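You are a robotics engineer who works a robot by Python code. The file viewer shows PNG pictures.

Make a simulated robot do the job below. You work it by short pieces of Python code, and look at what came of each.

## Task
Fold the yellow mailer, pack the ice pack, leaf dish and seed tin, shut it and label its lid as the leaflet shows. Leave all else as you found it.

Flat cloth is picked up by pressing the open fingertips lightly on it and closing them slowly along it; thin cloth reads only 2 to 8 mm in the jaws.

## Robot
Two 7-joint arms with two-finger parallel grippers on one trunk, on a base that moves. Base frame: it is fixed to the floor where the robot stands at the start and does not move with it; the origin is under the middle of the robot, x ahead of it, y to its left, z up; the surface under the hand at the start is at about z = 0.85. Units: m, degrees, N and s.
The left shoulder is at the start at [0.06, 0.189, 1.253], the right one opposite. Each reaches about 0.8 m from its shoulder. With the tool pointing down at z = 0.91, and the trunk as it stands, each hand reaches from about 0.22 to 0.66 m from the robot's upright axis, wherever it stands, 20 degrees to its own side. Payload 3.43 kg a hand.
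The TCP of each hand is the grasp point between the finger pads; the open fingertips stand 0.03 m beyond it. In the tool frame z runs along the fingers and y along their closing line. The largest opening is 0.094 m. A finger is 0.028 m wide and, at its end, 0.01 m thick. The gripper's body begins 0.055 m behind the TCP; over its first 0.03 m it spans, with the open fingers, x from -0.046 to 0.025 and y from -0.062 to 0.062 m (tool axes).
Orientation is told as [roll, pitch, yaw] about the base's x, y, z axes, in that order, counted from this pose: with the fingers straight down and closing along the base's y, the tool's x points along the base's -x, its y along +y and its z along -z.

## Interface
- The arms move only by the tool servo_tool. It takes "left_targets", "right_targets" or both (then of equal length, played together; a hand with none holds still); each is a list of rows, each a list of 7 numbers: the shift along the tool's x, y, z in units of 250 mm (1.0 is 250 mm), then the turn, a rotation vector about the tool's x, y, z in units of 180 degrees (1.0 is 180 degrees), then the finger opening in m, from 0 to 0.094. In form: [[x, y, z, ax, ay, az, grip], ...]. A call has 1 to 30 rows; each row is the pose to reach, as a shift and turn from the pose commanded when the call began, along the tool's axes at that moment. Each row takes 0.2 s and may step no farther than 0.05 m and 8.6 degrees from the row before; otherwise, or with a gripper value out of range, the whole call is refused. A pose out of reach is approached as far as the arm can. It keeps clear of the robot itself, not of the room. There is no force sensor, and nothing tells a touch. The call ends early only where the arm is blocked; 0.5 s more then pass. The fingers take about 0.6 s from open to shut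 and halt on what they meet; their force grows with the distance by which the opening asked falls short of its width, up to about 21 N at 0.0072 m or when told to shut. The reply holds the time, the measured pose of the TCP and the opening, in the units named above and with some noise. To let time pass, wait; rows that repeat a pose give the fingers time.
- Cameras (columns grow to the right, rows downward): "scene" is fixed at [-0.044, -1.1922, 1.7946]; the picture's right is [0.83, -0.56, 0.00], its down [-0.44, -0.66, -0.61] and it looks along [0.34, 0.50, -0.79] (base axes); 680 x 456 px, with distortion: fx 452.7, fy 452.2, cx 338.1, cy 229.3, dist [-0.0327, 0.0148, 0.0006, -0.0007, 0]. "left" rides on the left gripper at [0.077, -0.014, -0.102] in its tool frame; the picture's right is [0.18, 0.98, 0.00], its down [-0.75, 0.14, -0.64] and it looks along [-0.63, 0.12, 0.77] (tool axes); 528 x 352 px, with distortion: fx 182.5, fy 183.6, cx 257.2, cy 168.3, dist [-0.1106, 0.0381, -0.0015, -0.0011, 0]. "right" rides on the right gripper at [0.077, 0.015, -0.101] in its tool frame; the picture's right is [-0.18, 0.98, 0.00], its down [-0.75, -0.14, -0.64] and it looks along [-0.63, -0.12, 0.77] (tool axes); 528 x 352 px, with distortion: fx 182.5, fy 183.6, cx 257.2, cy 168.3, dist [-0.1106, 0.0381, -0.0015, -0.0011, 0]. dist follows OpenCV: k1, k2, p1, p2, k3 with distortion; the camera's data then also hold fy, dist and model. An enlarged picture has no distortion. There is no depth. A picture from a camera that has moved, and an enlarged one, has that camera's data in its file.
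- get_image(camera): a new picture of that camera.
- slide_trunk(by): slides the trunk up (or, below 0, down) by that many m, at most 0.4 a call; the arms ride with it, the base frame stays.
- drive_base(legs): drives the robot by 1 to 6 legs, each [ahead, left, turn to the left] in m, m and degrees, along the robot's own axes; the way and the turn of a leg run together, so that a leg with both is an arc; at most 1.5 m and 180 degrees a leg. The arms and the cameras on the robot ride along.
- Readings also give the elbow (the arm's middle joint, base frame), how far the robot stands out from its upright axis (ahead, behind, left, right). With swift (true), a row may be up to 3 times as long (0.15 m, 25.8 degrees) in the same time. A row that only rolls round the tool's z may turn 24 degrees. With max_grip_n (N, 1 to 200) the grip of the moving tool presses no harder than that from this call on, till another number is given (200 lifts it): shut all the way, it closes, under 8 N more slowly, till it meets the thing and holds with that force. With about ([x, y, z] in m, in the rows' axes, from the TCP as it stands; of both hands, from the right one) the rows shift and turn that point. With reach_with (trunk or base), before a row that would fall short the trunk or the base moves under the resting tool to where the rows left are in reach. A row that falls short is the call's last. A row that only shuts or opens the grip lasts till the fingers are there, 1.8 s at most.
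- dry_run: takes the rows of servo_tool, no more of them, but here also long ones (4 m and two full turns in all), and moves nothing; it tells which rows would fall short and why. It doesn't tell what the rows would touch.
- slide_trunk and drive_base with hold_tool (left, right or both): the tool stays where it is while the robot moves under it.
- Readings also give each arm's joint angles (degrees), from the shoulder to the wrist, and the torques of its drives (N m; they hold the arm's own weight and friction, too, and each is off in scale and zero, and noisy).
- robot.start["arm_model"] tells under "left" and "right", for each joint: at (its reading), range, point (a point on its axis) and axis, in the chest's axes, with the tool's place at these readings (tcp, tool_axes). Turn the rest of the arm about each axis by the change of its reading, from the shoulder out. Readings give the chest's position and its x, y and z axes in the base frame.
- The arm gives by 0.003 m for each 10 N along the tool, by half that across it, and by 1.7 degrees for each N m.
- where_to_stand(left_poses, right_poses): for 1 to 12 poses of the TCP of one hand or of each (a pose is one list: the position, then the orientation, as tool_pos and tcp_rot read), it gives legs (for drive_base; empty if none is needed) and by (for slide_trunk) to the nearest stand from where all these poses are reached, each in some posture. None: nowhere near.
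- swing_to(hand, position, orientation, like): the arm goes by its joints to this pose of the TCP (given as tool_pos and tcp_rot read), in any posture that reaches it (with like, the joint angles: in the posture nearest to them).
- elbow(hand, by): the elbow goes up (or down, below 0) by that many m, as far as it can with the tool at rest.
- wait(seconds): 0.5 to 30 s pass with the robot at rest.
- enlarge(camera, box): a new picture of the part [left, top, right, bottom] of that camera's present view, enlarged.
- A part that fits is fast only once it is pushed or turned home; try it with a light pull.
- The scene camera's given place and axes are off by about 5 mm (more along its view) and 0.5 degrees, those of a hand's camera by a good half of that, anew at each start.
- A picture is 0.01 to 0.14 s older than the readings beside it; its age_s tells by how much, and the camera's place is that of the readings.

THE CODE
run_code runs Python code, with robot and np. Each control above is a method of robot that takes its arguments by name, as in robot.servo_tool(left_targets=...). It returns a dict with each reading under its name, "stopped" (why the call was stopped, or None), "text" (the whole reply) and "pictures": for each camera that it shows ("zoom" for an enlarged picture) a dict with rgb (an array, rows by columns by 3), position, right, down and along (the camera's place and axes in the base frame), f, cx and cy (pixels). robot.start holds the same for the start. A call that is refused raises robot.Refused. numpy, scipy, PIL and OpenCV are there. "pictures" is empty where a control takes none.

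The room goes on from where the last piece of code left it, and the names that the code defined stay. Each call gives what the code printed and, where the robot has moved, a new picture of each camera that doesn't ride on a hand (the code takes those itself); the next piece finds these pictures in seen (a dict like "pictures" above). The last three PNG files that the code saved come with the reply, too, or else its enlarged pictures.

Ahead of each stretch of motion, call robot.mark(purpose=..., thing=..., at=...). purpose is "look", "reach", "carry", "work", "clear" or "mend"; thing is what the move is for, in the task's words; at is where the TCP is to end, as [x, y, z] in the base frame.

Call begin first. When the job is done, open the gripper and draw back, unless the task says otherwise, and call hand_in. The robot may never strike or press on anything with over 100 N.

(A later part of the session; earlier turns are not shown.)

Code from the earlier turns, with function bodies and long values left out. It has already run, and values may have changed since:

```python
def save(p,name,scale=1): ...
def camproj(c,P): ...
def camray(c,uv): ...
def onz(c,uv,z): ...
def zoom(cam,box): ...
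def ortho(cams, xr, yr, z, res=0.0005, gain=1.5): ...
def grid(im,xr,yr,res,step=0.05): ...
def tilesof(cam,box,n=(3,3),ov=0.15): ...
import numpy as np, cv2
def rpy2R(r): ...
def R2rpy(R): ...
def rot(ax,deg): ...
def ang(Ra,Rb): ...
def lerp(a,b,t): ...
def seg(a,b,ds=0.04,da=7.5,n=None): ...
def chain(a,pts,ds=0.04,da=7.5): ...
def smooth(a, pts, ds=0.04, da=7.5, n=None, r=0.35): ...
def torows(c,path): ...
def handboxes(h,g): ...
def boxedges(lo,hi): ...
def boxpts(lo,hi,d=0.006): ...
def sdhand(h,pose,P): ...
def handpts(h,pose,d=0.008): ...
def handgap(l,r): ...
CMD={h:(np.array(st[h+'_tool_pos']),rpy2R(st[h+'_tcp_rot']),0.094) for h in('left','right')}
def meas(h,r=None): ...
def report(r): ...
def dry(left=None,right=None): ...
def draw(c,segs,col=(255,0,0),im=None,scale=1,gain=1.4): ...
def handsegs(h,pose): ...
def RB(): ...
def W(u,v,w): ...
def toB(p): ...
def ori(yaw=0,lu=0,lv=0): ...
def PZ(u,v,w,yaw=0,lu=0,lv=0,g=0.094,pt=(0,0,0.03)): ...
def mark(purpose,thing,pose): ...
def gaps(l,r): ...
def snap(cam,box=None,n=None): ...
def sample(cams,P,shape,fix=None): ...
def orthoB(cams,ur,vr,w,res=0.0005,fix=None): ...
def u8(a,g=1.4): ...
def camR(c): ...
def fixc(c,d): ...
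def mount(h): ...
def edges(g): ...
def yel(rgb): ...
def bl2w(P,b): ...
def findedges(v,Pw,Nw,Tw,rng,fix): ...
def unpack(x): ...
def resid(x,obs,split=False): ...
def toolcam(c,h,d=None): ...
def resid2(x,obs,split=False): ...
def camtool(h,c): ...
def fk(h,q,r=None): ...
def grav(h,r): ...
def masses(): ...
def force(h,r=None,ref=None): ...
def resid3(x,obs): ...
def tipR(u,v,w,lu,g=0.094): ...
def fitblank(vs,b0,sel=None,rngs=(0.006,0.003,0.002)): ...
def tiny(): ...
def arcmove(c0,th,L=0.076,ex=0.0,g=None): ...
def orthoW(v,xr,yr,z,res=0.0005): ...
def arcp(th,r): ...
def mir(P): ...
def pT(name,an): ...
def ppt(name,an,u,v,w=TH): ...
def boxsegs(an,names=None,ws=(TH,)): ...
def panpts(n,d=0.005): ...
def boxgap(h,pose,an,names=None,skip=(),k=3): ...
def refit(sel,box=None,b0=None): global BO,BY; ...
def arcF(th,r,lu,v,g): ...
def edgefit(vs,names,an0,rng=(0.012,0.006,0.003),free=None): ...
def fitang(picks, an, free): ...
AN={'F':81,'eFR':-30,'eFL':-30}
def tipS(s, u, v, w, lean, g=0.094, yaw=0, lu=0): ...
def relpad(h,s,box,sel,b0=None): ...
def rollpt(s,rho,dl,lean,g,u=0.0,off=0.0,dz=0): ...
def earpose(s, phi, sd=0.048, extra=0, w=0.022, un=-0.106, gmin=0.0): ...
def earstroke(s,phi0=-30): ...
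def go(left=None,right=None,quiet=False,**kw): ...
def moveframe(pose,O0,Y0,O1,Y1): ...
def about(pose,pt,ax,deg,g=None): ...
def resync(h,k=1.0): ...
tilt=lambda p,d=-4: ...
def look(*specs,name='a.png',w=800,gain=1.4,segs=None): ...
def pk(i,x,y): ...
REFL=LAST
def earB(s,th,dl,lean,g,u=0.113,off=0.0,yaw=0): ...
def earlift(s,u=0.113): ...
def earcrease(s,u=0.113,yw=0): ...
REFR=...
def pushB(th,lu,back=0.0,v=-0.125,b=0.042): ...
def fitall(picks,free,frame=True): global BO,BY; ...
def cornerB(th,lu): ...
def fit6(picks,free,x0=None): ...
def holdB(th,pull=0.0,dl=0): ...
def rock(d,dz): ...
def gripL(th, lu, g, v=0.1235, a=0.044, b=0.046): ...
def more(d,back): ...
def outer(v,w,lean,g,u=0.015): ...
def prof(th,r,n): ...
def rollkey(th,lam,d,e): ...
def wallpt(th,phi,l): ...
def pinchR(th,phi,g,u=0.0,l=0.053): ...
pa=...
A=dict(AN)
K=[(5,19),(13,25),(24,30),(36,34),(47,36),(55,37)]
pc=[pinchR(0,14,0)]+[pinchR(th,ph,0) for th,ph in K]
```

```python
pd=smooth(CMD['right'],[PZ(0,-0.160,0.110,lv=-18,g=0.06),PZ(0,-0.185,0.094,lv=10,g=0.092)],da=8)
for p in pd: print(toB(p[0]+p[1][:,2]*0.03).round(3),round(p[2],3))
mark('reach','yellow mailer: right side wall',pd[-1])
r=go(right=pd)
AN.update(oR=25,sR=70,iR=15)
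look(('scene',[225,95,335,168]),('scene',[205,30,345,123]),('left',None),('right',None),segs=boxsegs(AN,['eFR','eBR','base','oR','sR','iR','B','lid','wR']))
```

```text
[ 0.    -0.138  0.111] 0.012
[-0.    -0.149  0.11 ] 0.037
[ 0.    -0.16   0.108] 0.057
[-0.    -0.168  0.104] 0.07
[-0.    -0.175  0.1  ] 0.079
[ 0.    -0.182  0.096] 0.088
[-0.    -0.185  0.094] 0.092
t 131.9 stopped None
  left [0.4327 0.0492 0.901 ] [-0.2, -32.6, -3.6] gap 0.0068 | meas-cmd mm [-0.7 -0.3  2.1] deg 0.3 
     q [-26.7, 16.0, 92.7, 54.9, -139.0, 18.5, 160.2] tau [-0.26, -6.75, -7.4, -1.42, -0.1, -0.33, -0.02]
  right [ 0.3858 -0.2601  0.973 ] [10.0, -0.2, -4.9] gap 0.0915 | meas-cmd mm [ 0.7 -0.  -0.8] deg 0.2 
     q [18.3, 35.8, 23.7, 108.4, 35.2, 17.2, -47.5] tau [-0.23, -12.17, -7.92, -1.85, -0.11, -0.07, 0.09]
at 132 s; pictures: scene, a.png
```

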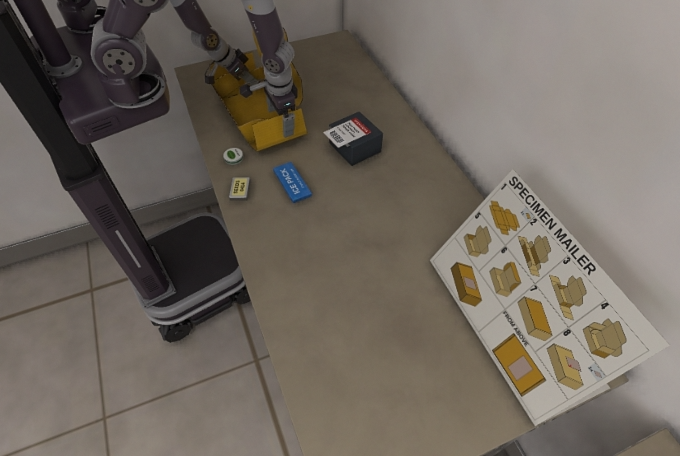

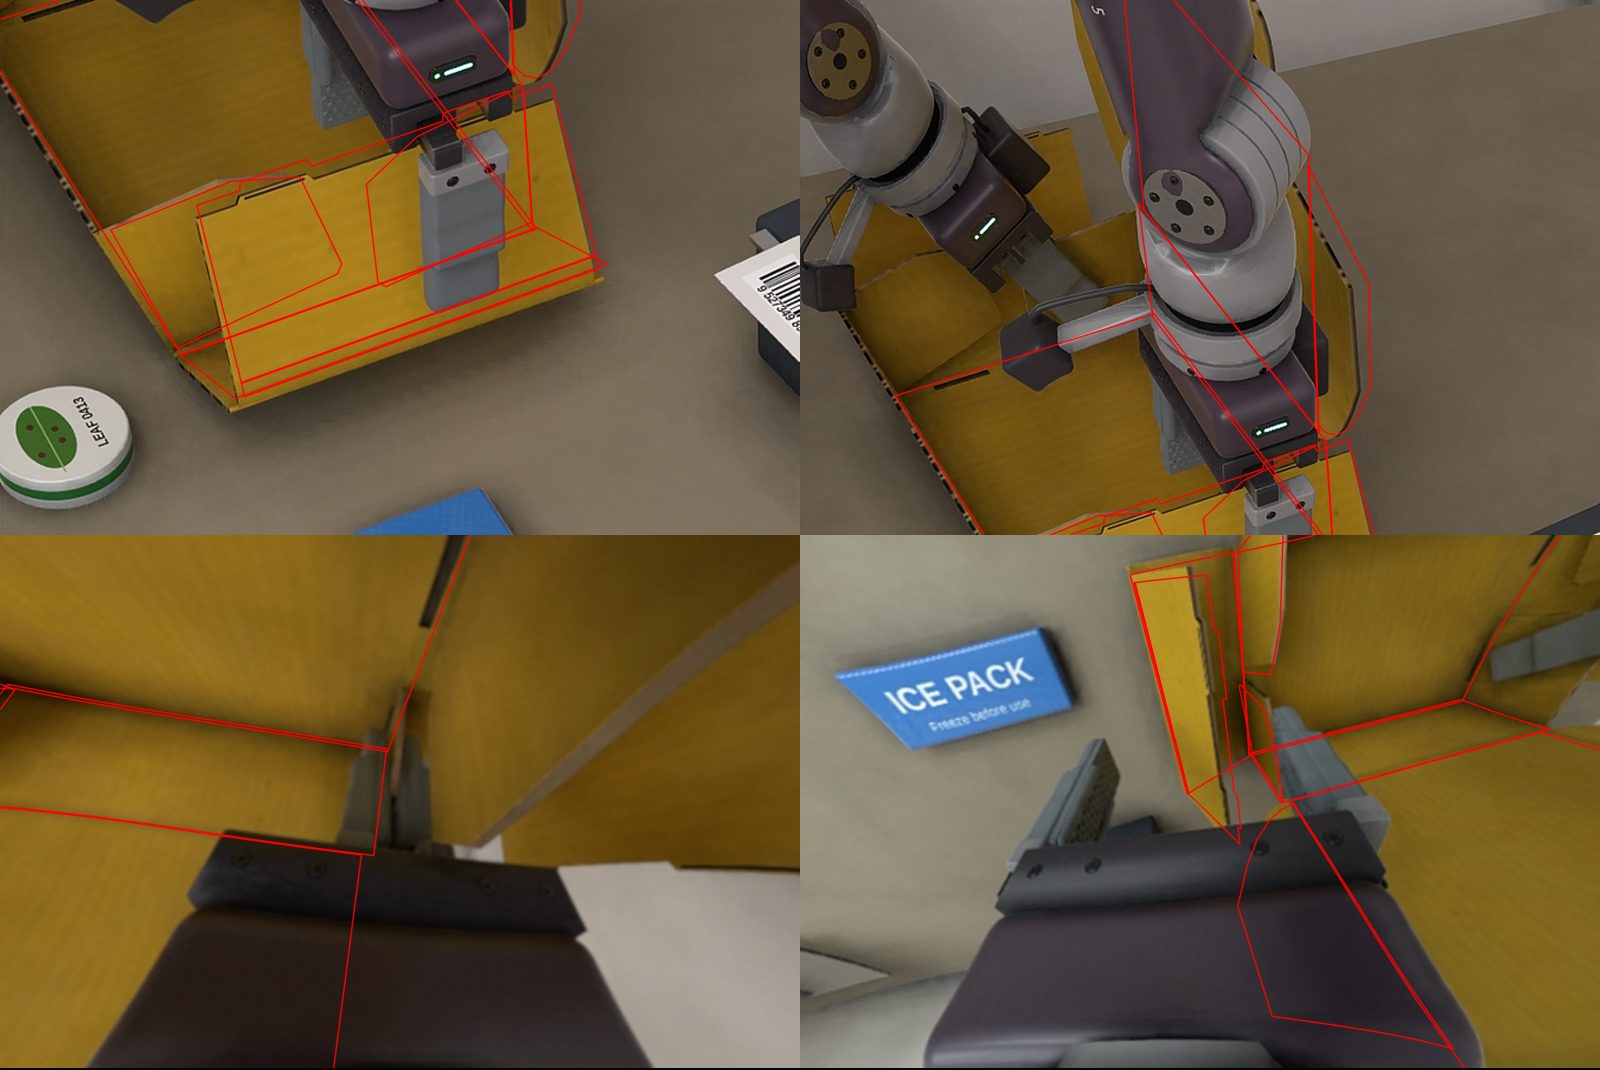

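```python
P=[pk(0,230,412)+('oR',(-0.0825,-0.2028,0)),pk(0,603,279)+('oR',(0.0825,-0.2028,0)),pk(0,196,219)+('iR',(-0.0757,-0.2839,0)),pk(0,554,99)+('iR',(0.0757,-0.2839,0)),
   pk(3,1127,568)+('oR',(-0.0825,-0.2028,0)),pk(3,1190,567)+('iR',(-0.0757,-0.2839,0)),pk(0,174,352)+('base',(-0.082,-0.1246,0.002)),
   pk(0,103,234)+('F',(-0.158,-0.1235,0.0)),pk(1,894,397)+('base',(-0.081,0.1235,0.003)),pk(0,517,87)+('B',(0.158,-0.1235,0.0015))]
fitall(P,['oR','sR','iR','F','B'])
look(('scene',[225,95,335,168]),('right',None),segs=boxsegs(AN,['eFR','eBR','base','oR','sR','iR','B','lid','wR']))
```

```text
frame [ 0.3993 -0.0696  0.8503] -5.25 {'oR': 23.1, 'sR': 44.6, 'iR': 42.9, 'F': 77.5, 'B': 89.8} res mm [-0.  -0.2 -0.3 -0.1 -0.7  0.1 -1.2 -0.1 -0.5  0.3 -0.1  0.4  0.   2.
 -0.6 -1.8  0.3 -1.1 -0.1 -0.2]
at 132 s; pictures: a.png
```

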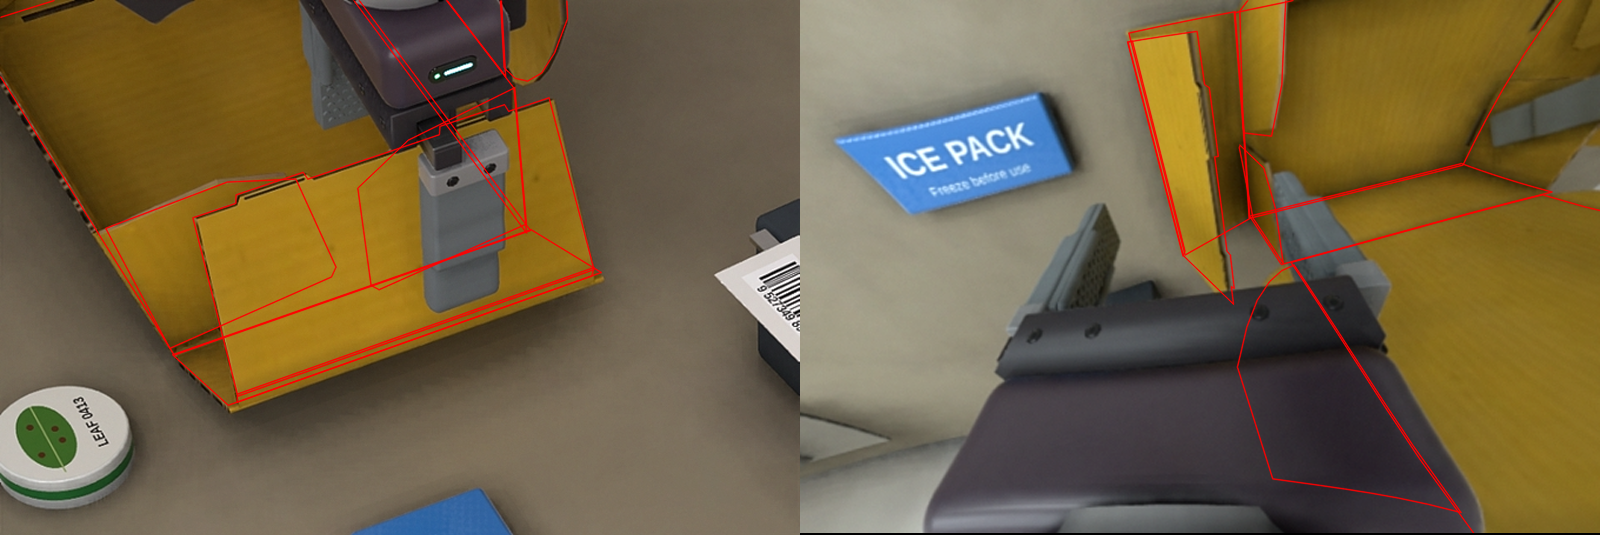

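```python
def under(th,lam=45,d=0.016,back=0.0):
    l=np.radians(lam)
    if th+lam<=90: return prof(th,0.0793,-0.0015)+d*np.array([np.sin(l),-np.cos(l)])-back*np.array([np.cos(l),np.sin(l)])
    return prof(th,0.0793-d,-0.0015)
U0=0.0
way=[outer(-0.224,0.040,28,0.094,u=U0),outer(*under(23,40,0.016,0.006),40,0.094,u=U0)]
p2=smooth(CMD['right'],way,da=8)[:-1]+[way[-1]]
ths=[30,41,53,65,76,85,90,91]
p3=[outer(*under(th),45,0.094,u=U0+0.005*i/7) for i,th in enumerate(ths)]
for p in p2: print(toB(p[0]+p[1]@[0,-p[2]/2,0.03]).round(3),boxgap('right',p,AN,['iR','oR','eFR','eBR','B','F','lid','wR'],k=3))
for p,th in zip(p3,ths):
    A=dict(AN); A['oR']=th; print(th,toB(p[0]+p[1]@[0,-p[2]/2,0.03]).round(3),boxgap('right',p,A,['iR','oR','eFR','eBR','B','F','lid','wR'],k=3))
print(dry(None,p2+p3))
```

```text
[ 0.003 -0.23   0.076] [(25.9, 'eFR', 'f+t'), (28.4, 'iR', 'f+t'), (31.1, 'eBR', 'f+t')]
[ 0.001 -0.227  0.057] [(18.9, 'eFR', 'f+t'), (23.3, 'iR', 'f+b'), (25.4, 'eBR', 'f+t')]
[ 0.    -0.22   0.039] [(12.0, 'eFR', 'f+t'), (18.3, 'iR', 'f+b'), (19.1, 'eBR', 'f+t')]
[-0.    -0.202  0.023] [(7.8, 'eFR', 'f+t'), (9.2, 'oR', 'f-t'), (11.3, 'iR', 'f-t')]
[ 0.    -0.192  0.015] [(6.6, 'oR', 'f-t'), (9.3, 'iR', 'f-t'), (10.0, 'eFR', 'f+t')]
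30 [-0.    -0.183  0.029] [(0.3, 'oR', 'f-t'), (4.7, 'iR', 'f-t'), (25.4, 'eFR', 'f+t')]
41 [ 0.001 -0.174  0.041] [(0.1, 'oR', 'f-t'), (6.0, 'iR', 'f-t'), (34.5, 'wR', 'motor')]
53 [ 0.001 -0.164  0.051] [(0.1, 'oR', 'f-t'), (9.0, 'iR', 'f-t'), (30.6, 'eFR', 'f-t')]
65 [ 0.002 -0.153  0.058] [(0.1, 'oR', 'f-t'), (11.0, 'iR', 'f+t'), (19.8, 'eBR', 'f-t')]
76 [ 0.003 -0.141  0.063] [(0.1, 'oR', 'f-t'), (8.8, 'eBR', 'f-t'), (10.2, 'eFR', 'f-t')]
85 [ 0.004 -0.132  0.064] [(0.0, 'eBR', 'f-t'), (0.1, 'oR', 'f-t'), (6.9, 'eFR', 'f-t')]
90 [ 0.004 -0.126  0.065] [(-3.3, 'eBR', 'f-t'), (0.1, 'oR', 'f-t'), (6.6, 'eFR', 'f-t')]
91 [ 0.005 -0.125  0.065] [(-4.1, 'eBR', 'f-t'), (0.1, 'oR', 'f-t'), (7.1, 'eFR', 'f-t')]
every row is in reach
at 132 s; pictures: scene
```

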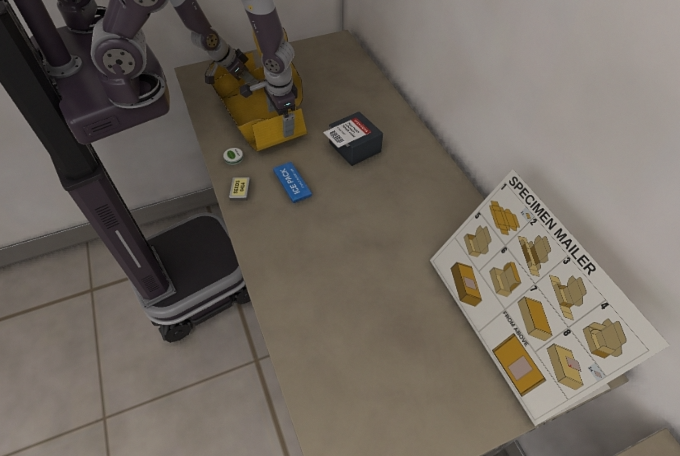

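```python
way=[outer(-0.227,0.034,28,0.094,u=U0),outer(*under(23,40,0.015,0.006),40,0.094,u=U0)]
p2=smooth(CMD['right'],way,da=8)[:-1]+[way[-1]]
mark('work','yellow mailer: right side wall',p3[-1])
r=go(right=p2+p3)
print(force('right',ref=REFR),force('left',ref=REFL))
AN.update(oR=91,eFR=90,eBR=90)
look(('scene',[220,75,330,148]),('scene',[205,30,345,123]),('left',None),('right',None),segs=boxsegs(AN,['base','oR','sR','iR','B','F']))
```

```text
t 134.6 stopped None
  left [0.4325 0.0492 0.9017] [-0.2, -32.6, -3.6] gap 0.0068 | meas-cmd mm [-0.9 -0.3  2.8] deg 0.3 
     q [-26.6, 16.0, 92.7, 54.8, -139.1, 18.4, 160.3] tau [-0.25, -6.97, -7.68, -1.66, -0.16, -0.48, -0.09]
  right [ 0.3944 -0.1838  0.9685] [44.3, -0.2, -5.1] gap 0.0923 | meas-cmd mm [ 0.5 -1.2 -1.1] deg 0.7 
     q [23.2, 41.5, 34.7, 94.2, 63.6, 48.0, -78.0] tau [-2.05, -11.91, -7.81, -1.56, 0.46, 1.6, 0.1]
[-1.8 -7.7 -0.4] [-6.8  3.7 14.8]
at 135 s; pictures: scene, a.png
```

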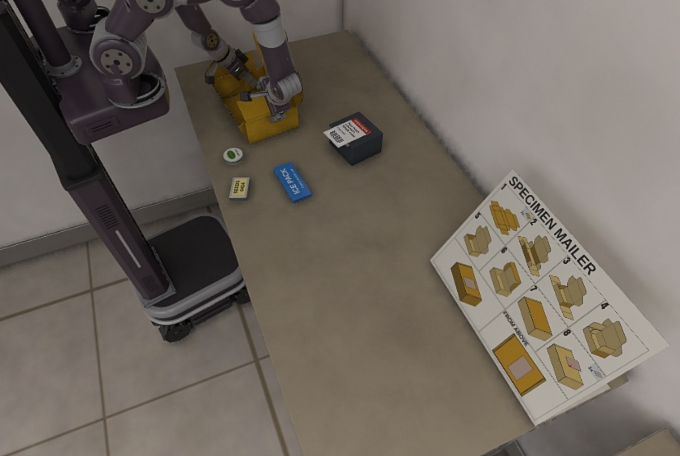

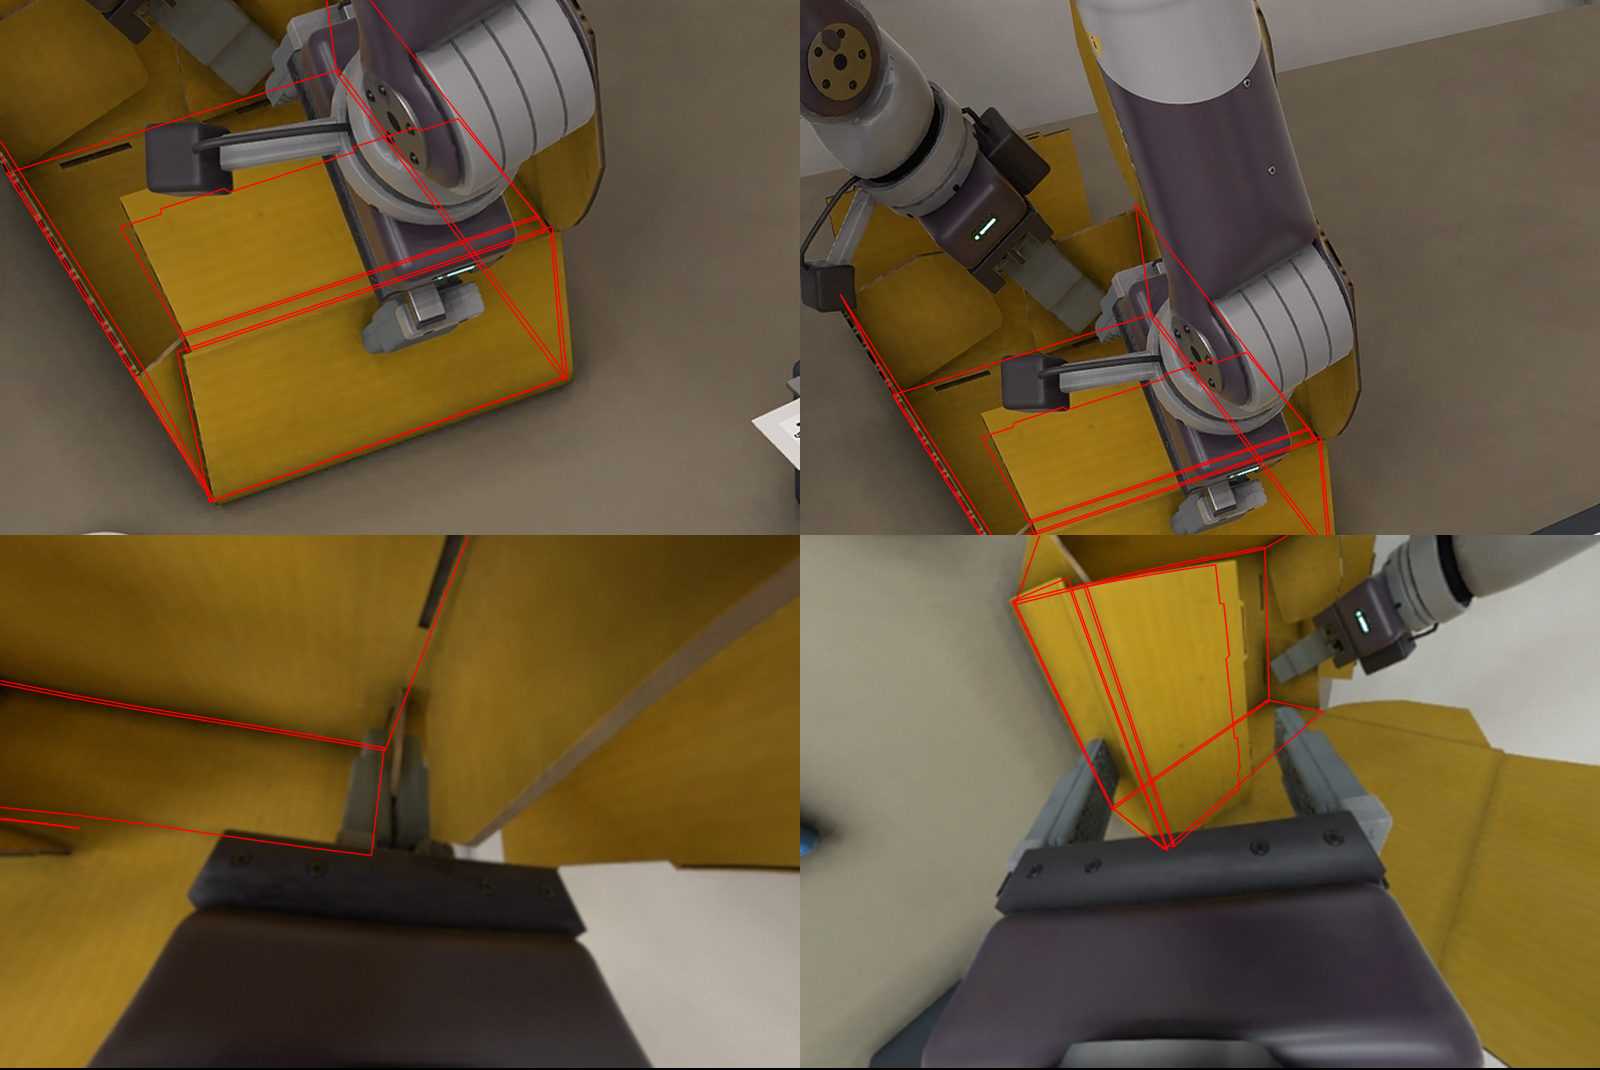

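```python
P=[pk(0,213,502)+('base',(-0.0825,-0.1256,0.001)),pk(0,572,380)+('base',(0.0825,-0.1256,0.001)),pk(0,183,356)+('oR',(-0.0825,-0.2028,0)),pk(0,562,229)+('oR',(0.0825,-0.2028,0)),
   pk(0,120,198)+('iR',(-0.0757,-0.2839,0)),pk(3,1236,561)+('iR',(-0.0757,-0.2839,0)),pk(3,1060,578)+('oR',(-0.0825,-0.2028,0)),pk(3,1011,599)+('base',(-0.0825,-0.1256,0.001)),
   pk(0,140,377)+('F',(-0.158,-0.1235,0.0015))]
fitall(P,['oR','sR','iR','F'])
look(('scene',[232,110,262,146]),('scene',[280,95,310,131]),('right',[120,0,230,80]),('left',[0,100,200,260]),w=600)
```

```text
frame [ 0.4002 -0.0691  0.8503] -5.61 {'oR': 90.1, 'sR': -0.9, 'iR': 78.1, 'F': 76.6} res mm [-1.2  1.1 -1.3  0.3 -1.5 -0.1 -2.6  1.1 -0.2 -0.5 -0.2  0.1 -0.   1.2
 -0.2  1.7 -0.5 -1.5]
at 135 s; pictures: a.png
```

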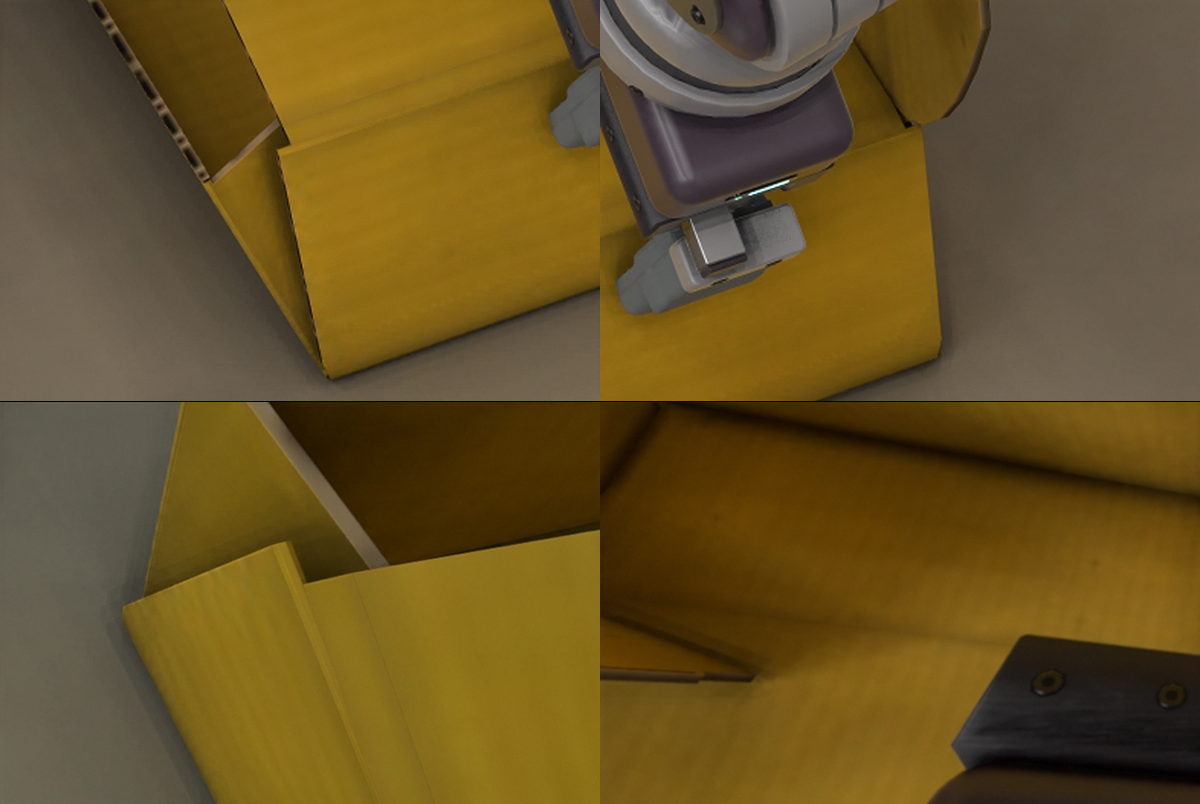

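```python
sg=[]
for a in (90,100,110):
    A=dict(AN); A['eFR']=a; sg+=[(W(*ppt('eFR',A,-0.156,-0.1225,0.0015)),W(*ppt('eFR',A,-0.1527,-0.174,0.0015)))]
sg+=boxsegs(AN,['F','oR','sR','iR'])
look(('scene',[232,110,262,130]),('right',[120,0,230,73]),('left',None),('left',[0,60,130,250]),segs=sg)
```

```text
at 135 s; pictures: a.png
```

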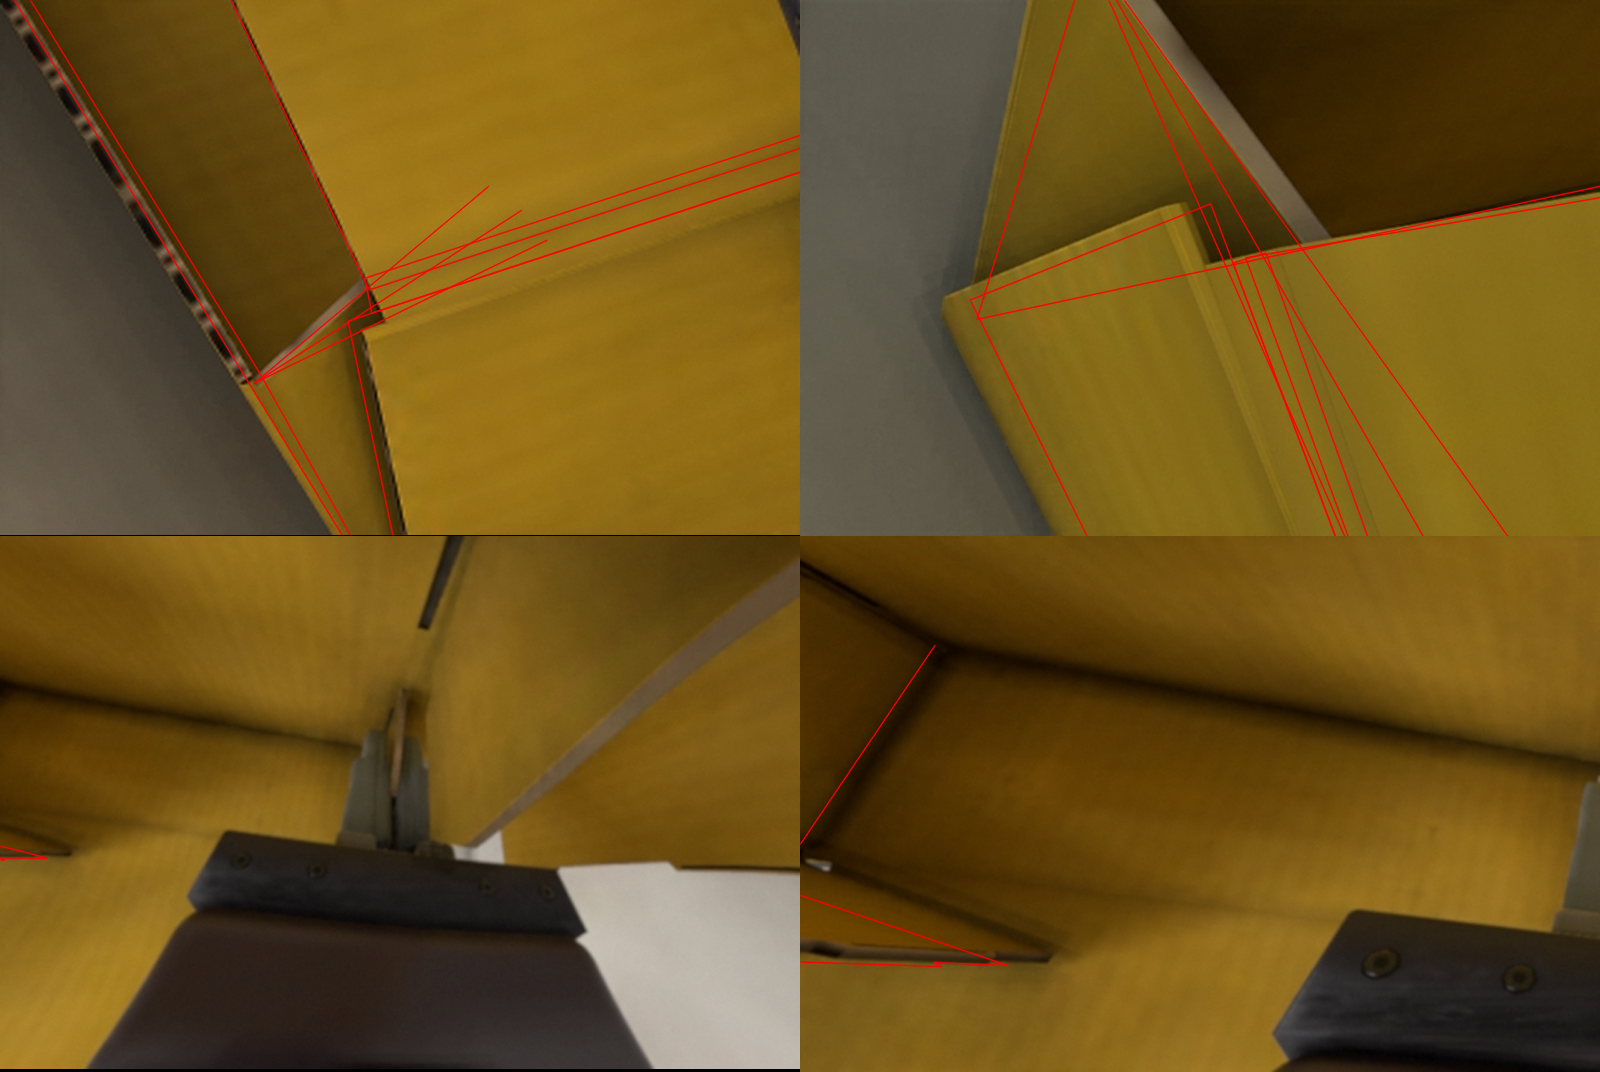

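```python
AN.update(eFR=112,sR=45,iR=32,oR=90)
for F in (77,83,90):
    A=dict(AN); A['F']=F; print(F,boxgap('left',meas('left'),A,['F','eFL','B','lid','wL','iL'],k=5))
m=meas('left'); 
for nm,pt in [('tip',(0,0,0.03)),('cam',(0.077,-0.014,-0.102)),('body',(0,0,-0.055)),('wrist',(0,0,-0.165))]: print(nm,toB(m[0]+m[1]@np.array(pt)).round(3))
look(('scene',[200,55,270,105]),('right',[270,0,450,130]),segs=boxsegs(AN,['F','eFL','eBL','oL','iL']))
```

```text
77 [(4.1, 'F', 'cam'), (6.4, 'eFL', 'body'), (31.8, 'B', 'f-t'), (43.2, 'iL', 'body'), (50.7, 'lid', 'f-t')]
83 [(4.8, 'eFL', 'f+b'), (7.0, 'F', 'cam'), (31.8, 'B', 'f-t'), (43.2, 'iL', 'body'), (50.7, 'lid', 'f-t')]
90 [(3.2, 'eFL', 'f+b'), (11.4, 'F', 'cam'), (31.8, 'B', 'f-t'), (43.2, 'iL', 'body'), (50.7, 'lid', 'f-t')]
tip [0.037 0.121 0.026]
cam [-0.099  0.103  0.096]
body [-0.009  0.12   0.098]
wrist [-0.068  0.118  0.19 ]
at 135 s; pictures: a.png
```

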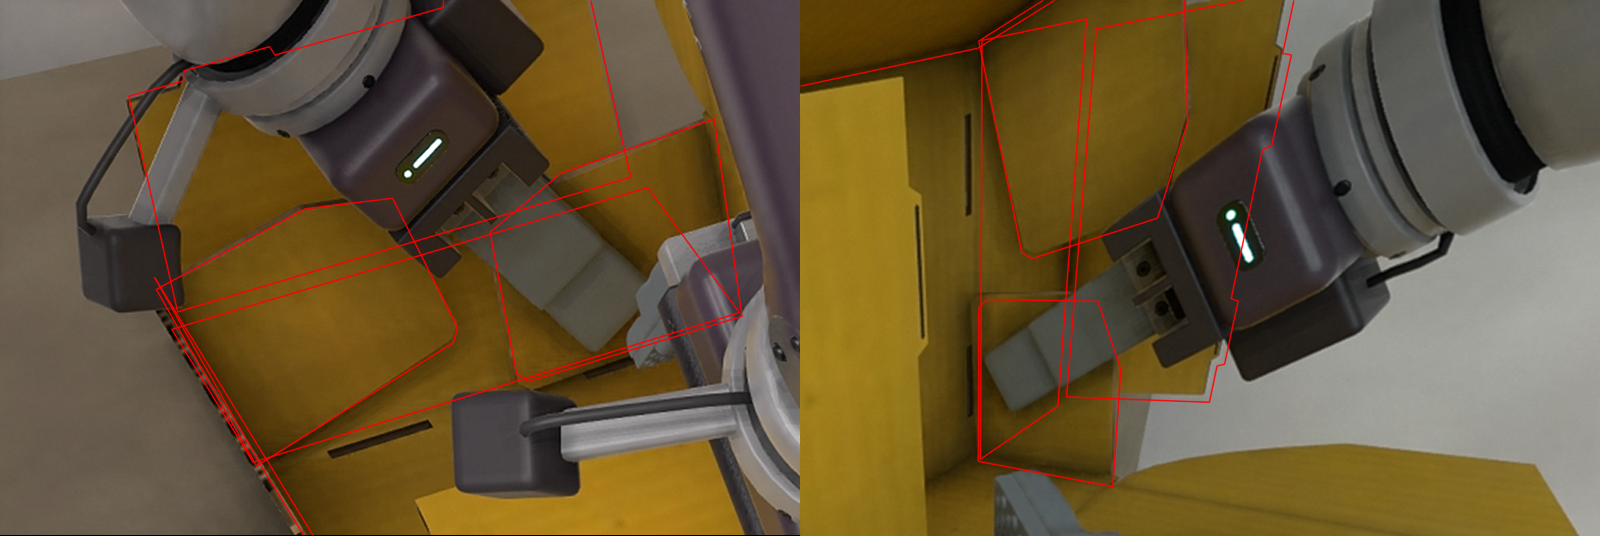

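```python
def io(vo,wo,vi,wi,u=0.005,s=-1):
    g=float(np.hypot(vi-vo,wi-wo)); lam=np.degrees(np.arctan2(wi-wo,vi-vo)); return tipS(s,u,-s*vo,wo,lam,g)
p4=[io(-0.1248,0.058,-0.057,0.112),io(-0.1246,0.053,-0.057,0.100),io(-0.1246,0.051,-0.057,0.094)]
for p in p4: print(round(p[2],4),R2rpy(p[1]))
mark('work','yellow mailer: right inner wall',p4[-1])
r=go(right=p4)
print(force('right',ref=REFR),force('left',ref=REFL))
sg=[]
for a in (90,100,110):
    A=dict(AN); A['eFR']=a; sg+=[(W(*ppt('eFR',A,-0.156,-0.1225,0.0015)),W(*ppt('eFR',A,-0.1527,-0.174,0.0015)))]
look(('scene',[220,75,330,148]),('scene',[232,110,262,130]),('left',None),('right',None),segs=sg+boxsegs(AN,['base','oR','sR','iR','B','F']))
```

```text
0.0867 [38.53592568  0.         -5.61411794]
0.0823 [34.80958649  0.         -5.61411794]
0.0801 [32.46022239  0.         -5.61411794]
t 135.6 stopped None
  left [0.4335 0.0488 0.9012] [-0.2, -32.6, -3.6] gap 0.0068 | meas-cmd mm [ 0.1 -0.7  2.3] deg 0.3 
     q [-26.7, 16.2, 92.6, 54.7, -139.0, 18.4, 160.2] tau [-0.19, -7.6, -6.86, -1.34, -0.23, -0.4, 0.0]
  right [ 0.3939 -0.1762  0.9486] [32.6, -0.6, -5.8] gap 0.08 | meas-cmd mm [-0.8 -0.2  0.5] deg 0.6 
     q [16.7, 38.5, 36.7, 96.3, 67.6, 35.0, -76.4] tau [-0.46, -10.42, -6.24, -1.08, -0.12, 0.07, 0.05]
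[ 0.3 -2.6  5.6] [-4.6  2.7 12. ]
at 136 s; pictures: scene, a.png
```

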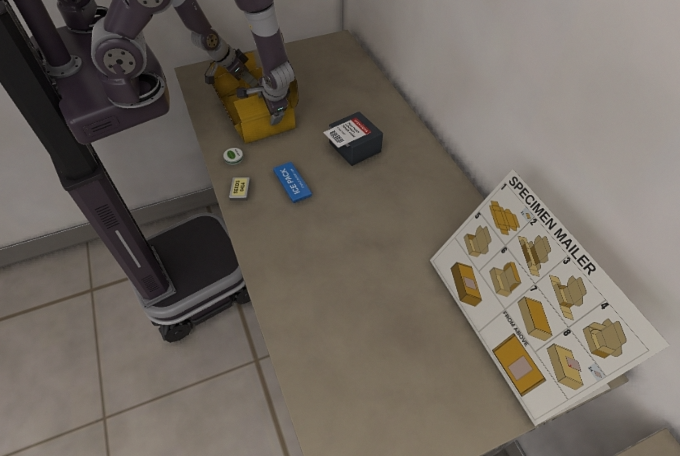

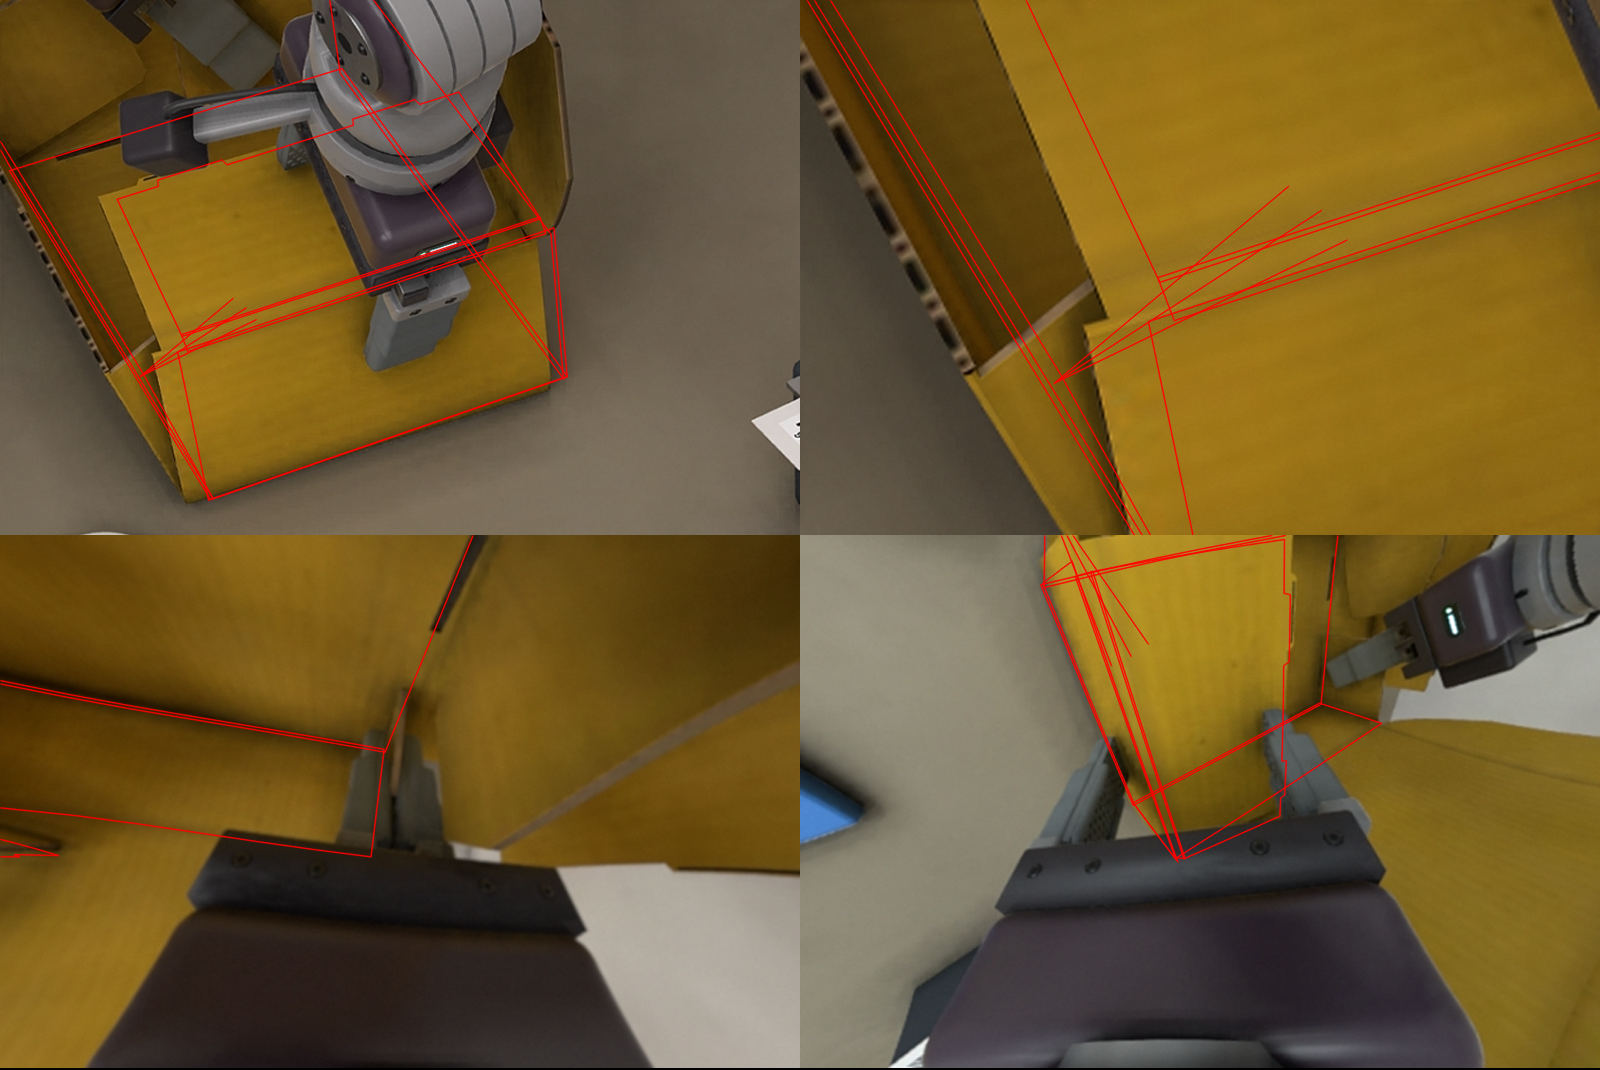

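```python
P=[pk(0,187,502)+('base',(-0.0825,-0.1256,0.001)),pk(0,549,389)+('base',(0.0825,-0.1256,0.001)),pk(1,1086,326)+('oR',(-0.0825,-0.2028,0.0015)),pk(0,539,238)+('oR',(0.0825,-0.2028,0)),
   pk(0,100,197)+('iR',(-0.0757,-0.2839,0)),pk(3,1041,566)+('base',(-0.0825,-0.1256,0.001)),pk(3,1320,704)+('base',(0.0805,0.123,0.003)),
   pk(1,970,372)+('F',(-0.158,-0.1235,0.0015)),pk(2,436,631)+('base',(-0.026,0.119,0.003))]
fitall(P[:-1],['oR','iR','F'])
sg=[]
for a in (90,100,110):
    A=dict(AN); A['eFR']=a; sg+=[(W(*ppt('eFR',A,-0.156,-0.1225,0.0015)),W(*ppt('eFR',A,-0.1527,-0.174,0.0015)))]
look(('scene',[215,75,325,148]),('scene',[228,110,258,130]),('left',None),('scene',[200,55,270,102]),segs=sg+boxsegs(AN,['base','oR','sR','iR','B','F','eFL']))
print(boxgap('left',meas('left'),AN,['F','eFL','B','lid','wL','iL'],k=5))
```

```text
frame [ 0.3969 -0.0658  0.8503] -7.72 {'oR': 89.6, 'iR': 35.4, 'F': 74.5} res mm [-0.1 -0.1  1.4 -1.1  0.8 -0.6 -0.1  0.2  0.1 -0.   0.2 -2.9 -0.3 -0.1
  0.4  1. ]
[(1.7, 'F', 'cam'), (4.4, 'eFL', 'body'), (31.0, 'B', 'f-t'), (47.3, 'iL', 'body'), (50.2, 'lid', 'f-b')]
at 136 s; pictures: a.png
```

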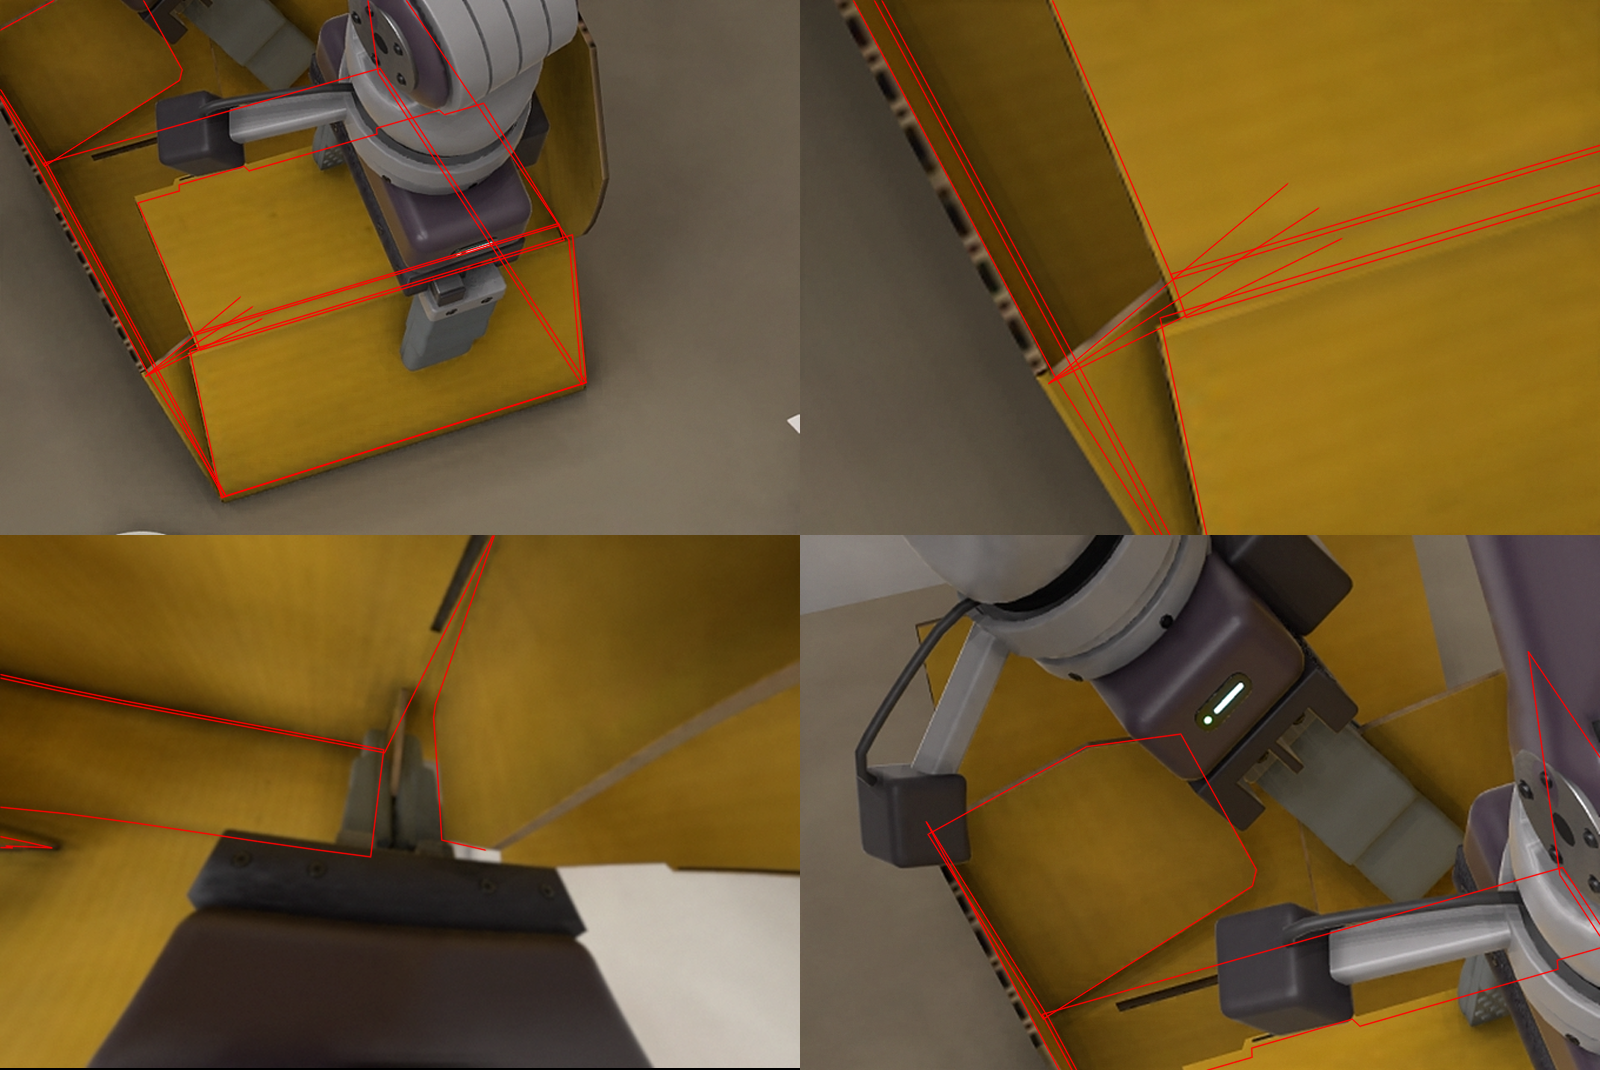

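```python
print([j['range'] for j in robot.start['arm_model']['left']['joints']] if 'joints' in robot.start['arm_model']['left'] else robot.start['arm_model']['left'])
AN['eFR']=109
def pinchF(F,g,v=0.06,yaw=90,h=0.054):
    f=np.radians(F); return PZ(-0.082-h*np.cos(f),v,0.0015+h*np.sin(f),yaw=yaw,lu=90-F,g=g)
L0=CMD['left']
for yaw in (90,-90):
    a=(L0[0]+np.array([0,0,0.002]),L0[1],0.03)
    w1=PZ(0.02,0.124,0.085,yaw=3.7,lu=27,g=0.035); w2=PZ(-0.05,0.10,0.125,yaw=yaw*0.45,lu=20,g=0.045); w3=pinchF(75,0.05,yaw=yaw,h=0.10); w4=pinchF(75,0.04,yaw=yaw)
    pl=[a]+smooth(a,[w1,w2,w3,w4],da=8)
    print(yaw,len(pl),dry(pl+[pinchF(82,0,yaw=yaw),pinchF(90,0,yaw=yaw)]))
    print(R2rpy(w4[1]),(RB().T@w4[1]).round(2),gaps(pl,[CMD['right']]))
```

```text
{'at': [-31.52, 39.02, 16.29, 88.27, -0.07, 36.26, 31.59], 'range': [[-129.0, 129.0], [-18.0, 155.0], [-26.0, 95.0], [2.0, 147.0], [-164.0, 164.0], [-115.0, 55.0], [-172.0, 172.0]], 'point': [[0.0582, 0.1904, -0.0998], [0.0581, 0.1905, 0.0002], [0.1431, 0.1384, 0.1238], [0.2711, 0.0599, 0.1859], [0.3387, 0.0184, 0.1371], [0.4321, -0.0389, -0.0107], [0.4324, -0.0391, -0.0807]], 'axis': [[-0.0016, 0.0013, 1.0], [0.5228, 0.8524, -0.0003], [0.5228, 0.8524, -0.0003], [0.5228, 0.8524, -0.0003], [-0.5074, 0.3115, 0.8034], [0.5236, 0.8519, 0.0004], [-0.0044, 0.0022, 1.0]], 'slides': [False, False, False, False, False, False, False], 'tcp': [0.433, -0.0394, -0.2157], 'tool_axes': [[-1.0, -0.0002, -0.0044], [-0.0002, 1.0, -0.0022], [0.0044, -0.0022, -1.0]]}
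90 15 every row is in reach
[-15.          0.         82.2806047] [[-0.   -0.97  0.26]
 [-1.    0.   -0.  ]
 [-0.   -0.26 -0.97]] (np.float64(0.0833), 'cam', 14)
-90 16 every row is in reach
[ 15.          0.        -97.7193953] [[-0.    0.97  0.26]
 [ 1.    0.   -0.  ]
 [-0.    0.26 -0.97]] (np.float64(0.118), 'f+b', 15)
at 136 s; pictures: scene
```

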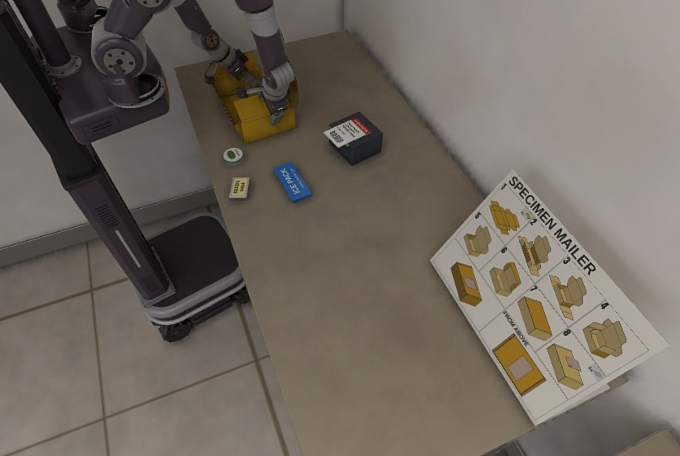

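```python
yaw=-90
a=(L0[0]+np.array([0,0,0.002]),L0[1],0.028)
w1=PZ(0.022,0.124,0.088,yaw=3.7,lu=27,g=0.035); w2=PZ(-0.05,0.10,0.122,yaw=-42,lu=20,g=0.045); w3=pinchF(75,0.05,yaw=yaw,h=0.098)
pl=[L0,a]+smooth(a,[w1,w2,w3],da=8.2)
R0=CMD['right']; pr=[(R0[0]+np.array([0,0,-0.0025]),R0[1],R0[2])]
for p in pl: print(toB(p[0]+p[1][:,2]*0.03).round(3),boxgap('left',p,AN,['F','eFL','B','lid','wL','iL'],k=2))
mark('reach','yellow mailer: front wall',pl[-1])
r=go(pl,pr*len(pl))
print(force('right',ref=REFR))
look(('scene',[205,60,335,150]),('scene',[205,30,345,123]),('left',None),('right',None),segs=boxsegs(AN,['base','oR','sR','iR','B','F','eFL','eBL']))
```

```text
[0.037 0.12  0.023] [(-0.1, 'F', 'cam'), (2.2, 'eFL', 'body')]
[0.037 0.12  0.025] [(1.5, 'F', 'cam'), (4.0, 'eFL', 'body')]
[0.032 0.121 0.044] [(16.3, 'eFL', 'f+b'), (23.0, 'F', 'cam')]
[0.021 0.122 0.08 ] [(27.6, 'eFL', 'f+t'), (46.9, 'lid', 'f-t')]
[0.007 0.119 0.094] [(24.0, 'eFL', 'f+t'), (59.0, 'wL', 'f+t')]
[-0.006  0.114  0.101] [(22.5, 'eFL', 'f+t'), (68.4, 'wL', 'f+t')]
[-0.019  0.11   0.107] [(26.7, 'eFL', 'f+t'), (63.9, 'F', 'f-t')]
[-0.031  0.106  0.113] [(31.8, 'eFL', 'f+t'), (51.9, 'F', 'f-t')]
[-0.043  0.101  0.116] [(34.8, 'eFL', 'f+t'), (42.1, 'F', 'f-t')]
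[-0.054  0.096  0.117] [(34.4, 'F', 'f-t'), (35.9, 'eFL', 'f+t')]
[-0.064  0.09   0.115] [(29.0, 'F', 'f-t'), (36.8, 'eFL', 'f+t')]
[-0.074  0.083  0.111] [(26.1, 'F', 'f-t'), (37.6, 'eFL', 'f+t')]
[-0.083  0.076  0.107] [(25.1, 'F', 'f-t'), (40.3, 'eFL', 'f+t')]
[-0.093  0.07   0.103] [(24.4, 'F', 'f-t'), (45.4, 'eFL', 'f+t')]
[-0.103  0.063  0.098] [(28.0, 'F', 'f-t'), (51.8, 'eFL', 'f+t')]
[-0.107  0.06   0.096] [(31.7, 'F', 'f-t'), (55.2, 'eFL', 'f+t')]
t 139.1 stopped None
  left [0.292  0.0073 0.9753] [15.1, 0.1, -97.7] gap 0.0499 | meas-cmd mm [ 1.1 -1.8 -0.1] deg 0.1 
     q [-44.3, 17.8, 47.4, 113.5, -139.8, 14.1, 86.2] tau [1.0, -8.61, -7.94, -0.45, 0.11, 0.22, 0.07]
  right [ 0.395  -0.1753  0.9456] [32.8, -0.5, -5.7] gap 0.0805 | meas-cmd mm [ 0.3  0.7 -0. ] deg 0.6 
     q [16.7, 39.8, 36.7, 95.6, 68.4, 35.0, -77.3] tau [0.37, -11.25, -7.33, -1.38, -0.17, -0.21, 0.12]
[0.2 0.2 3.1]
at 139 s; pictures: scene, a.png
```

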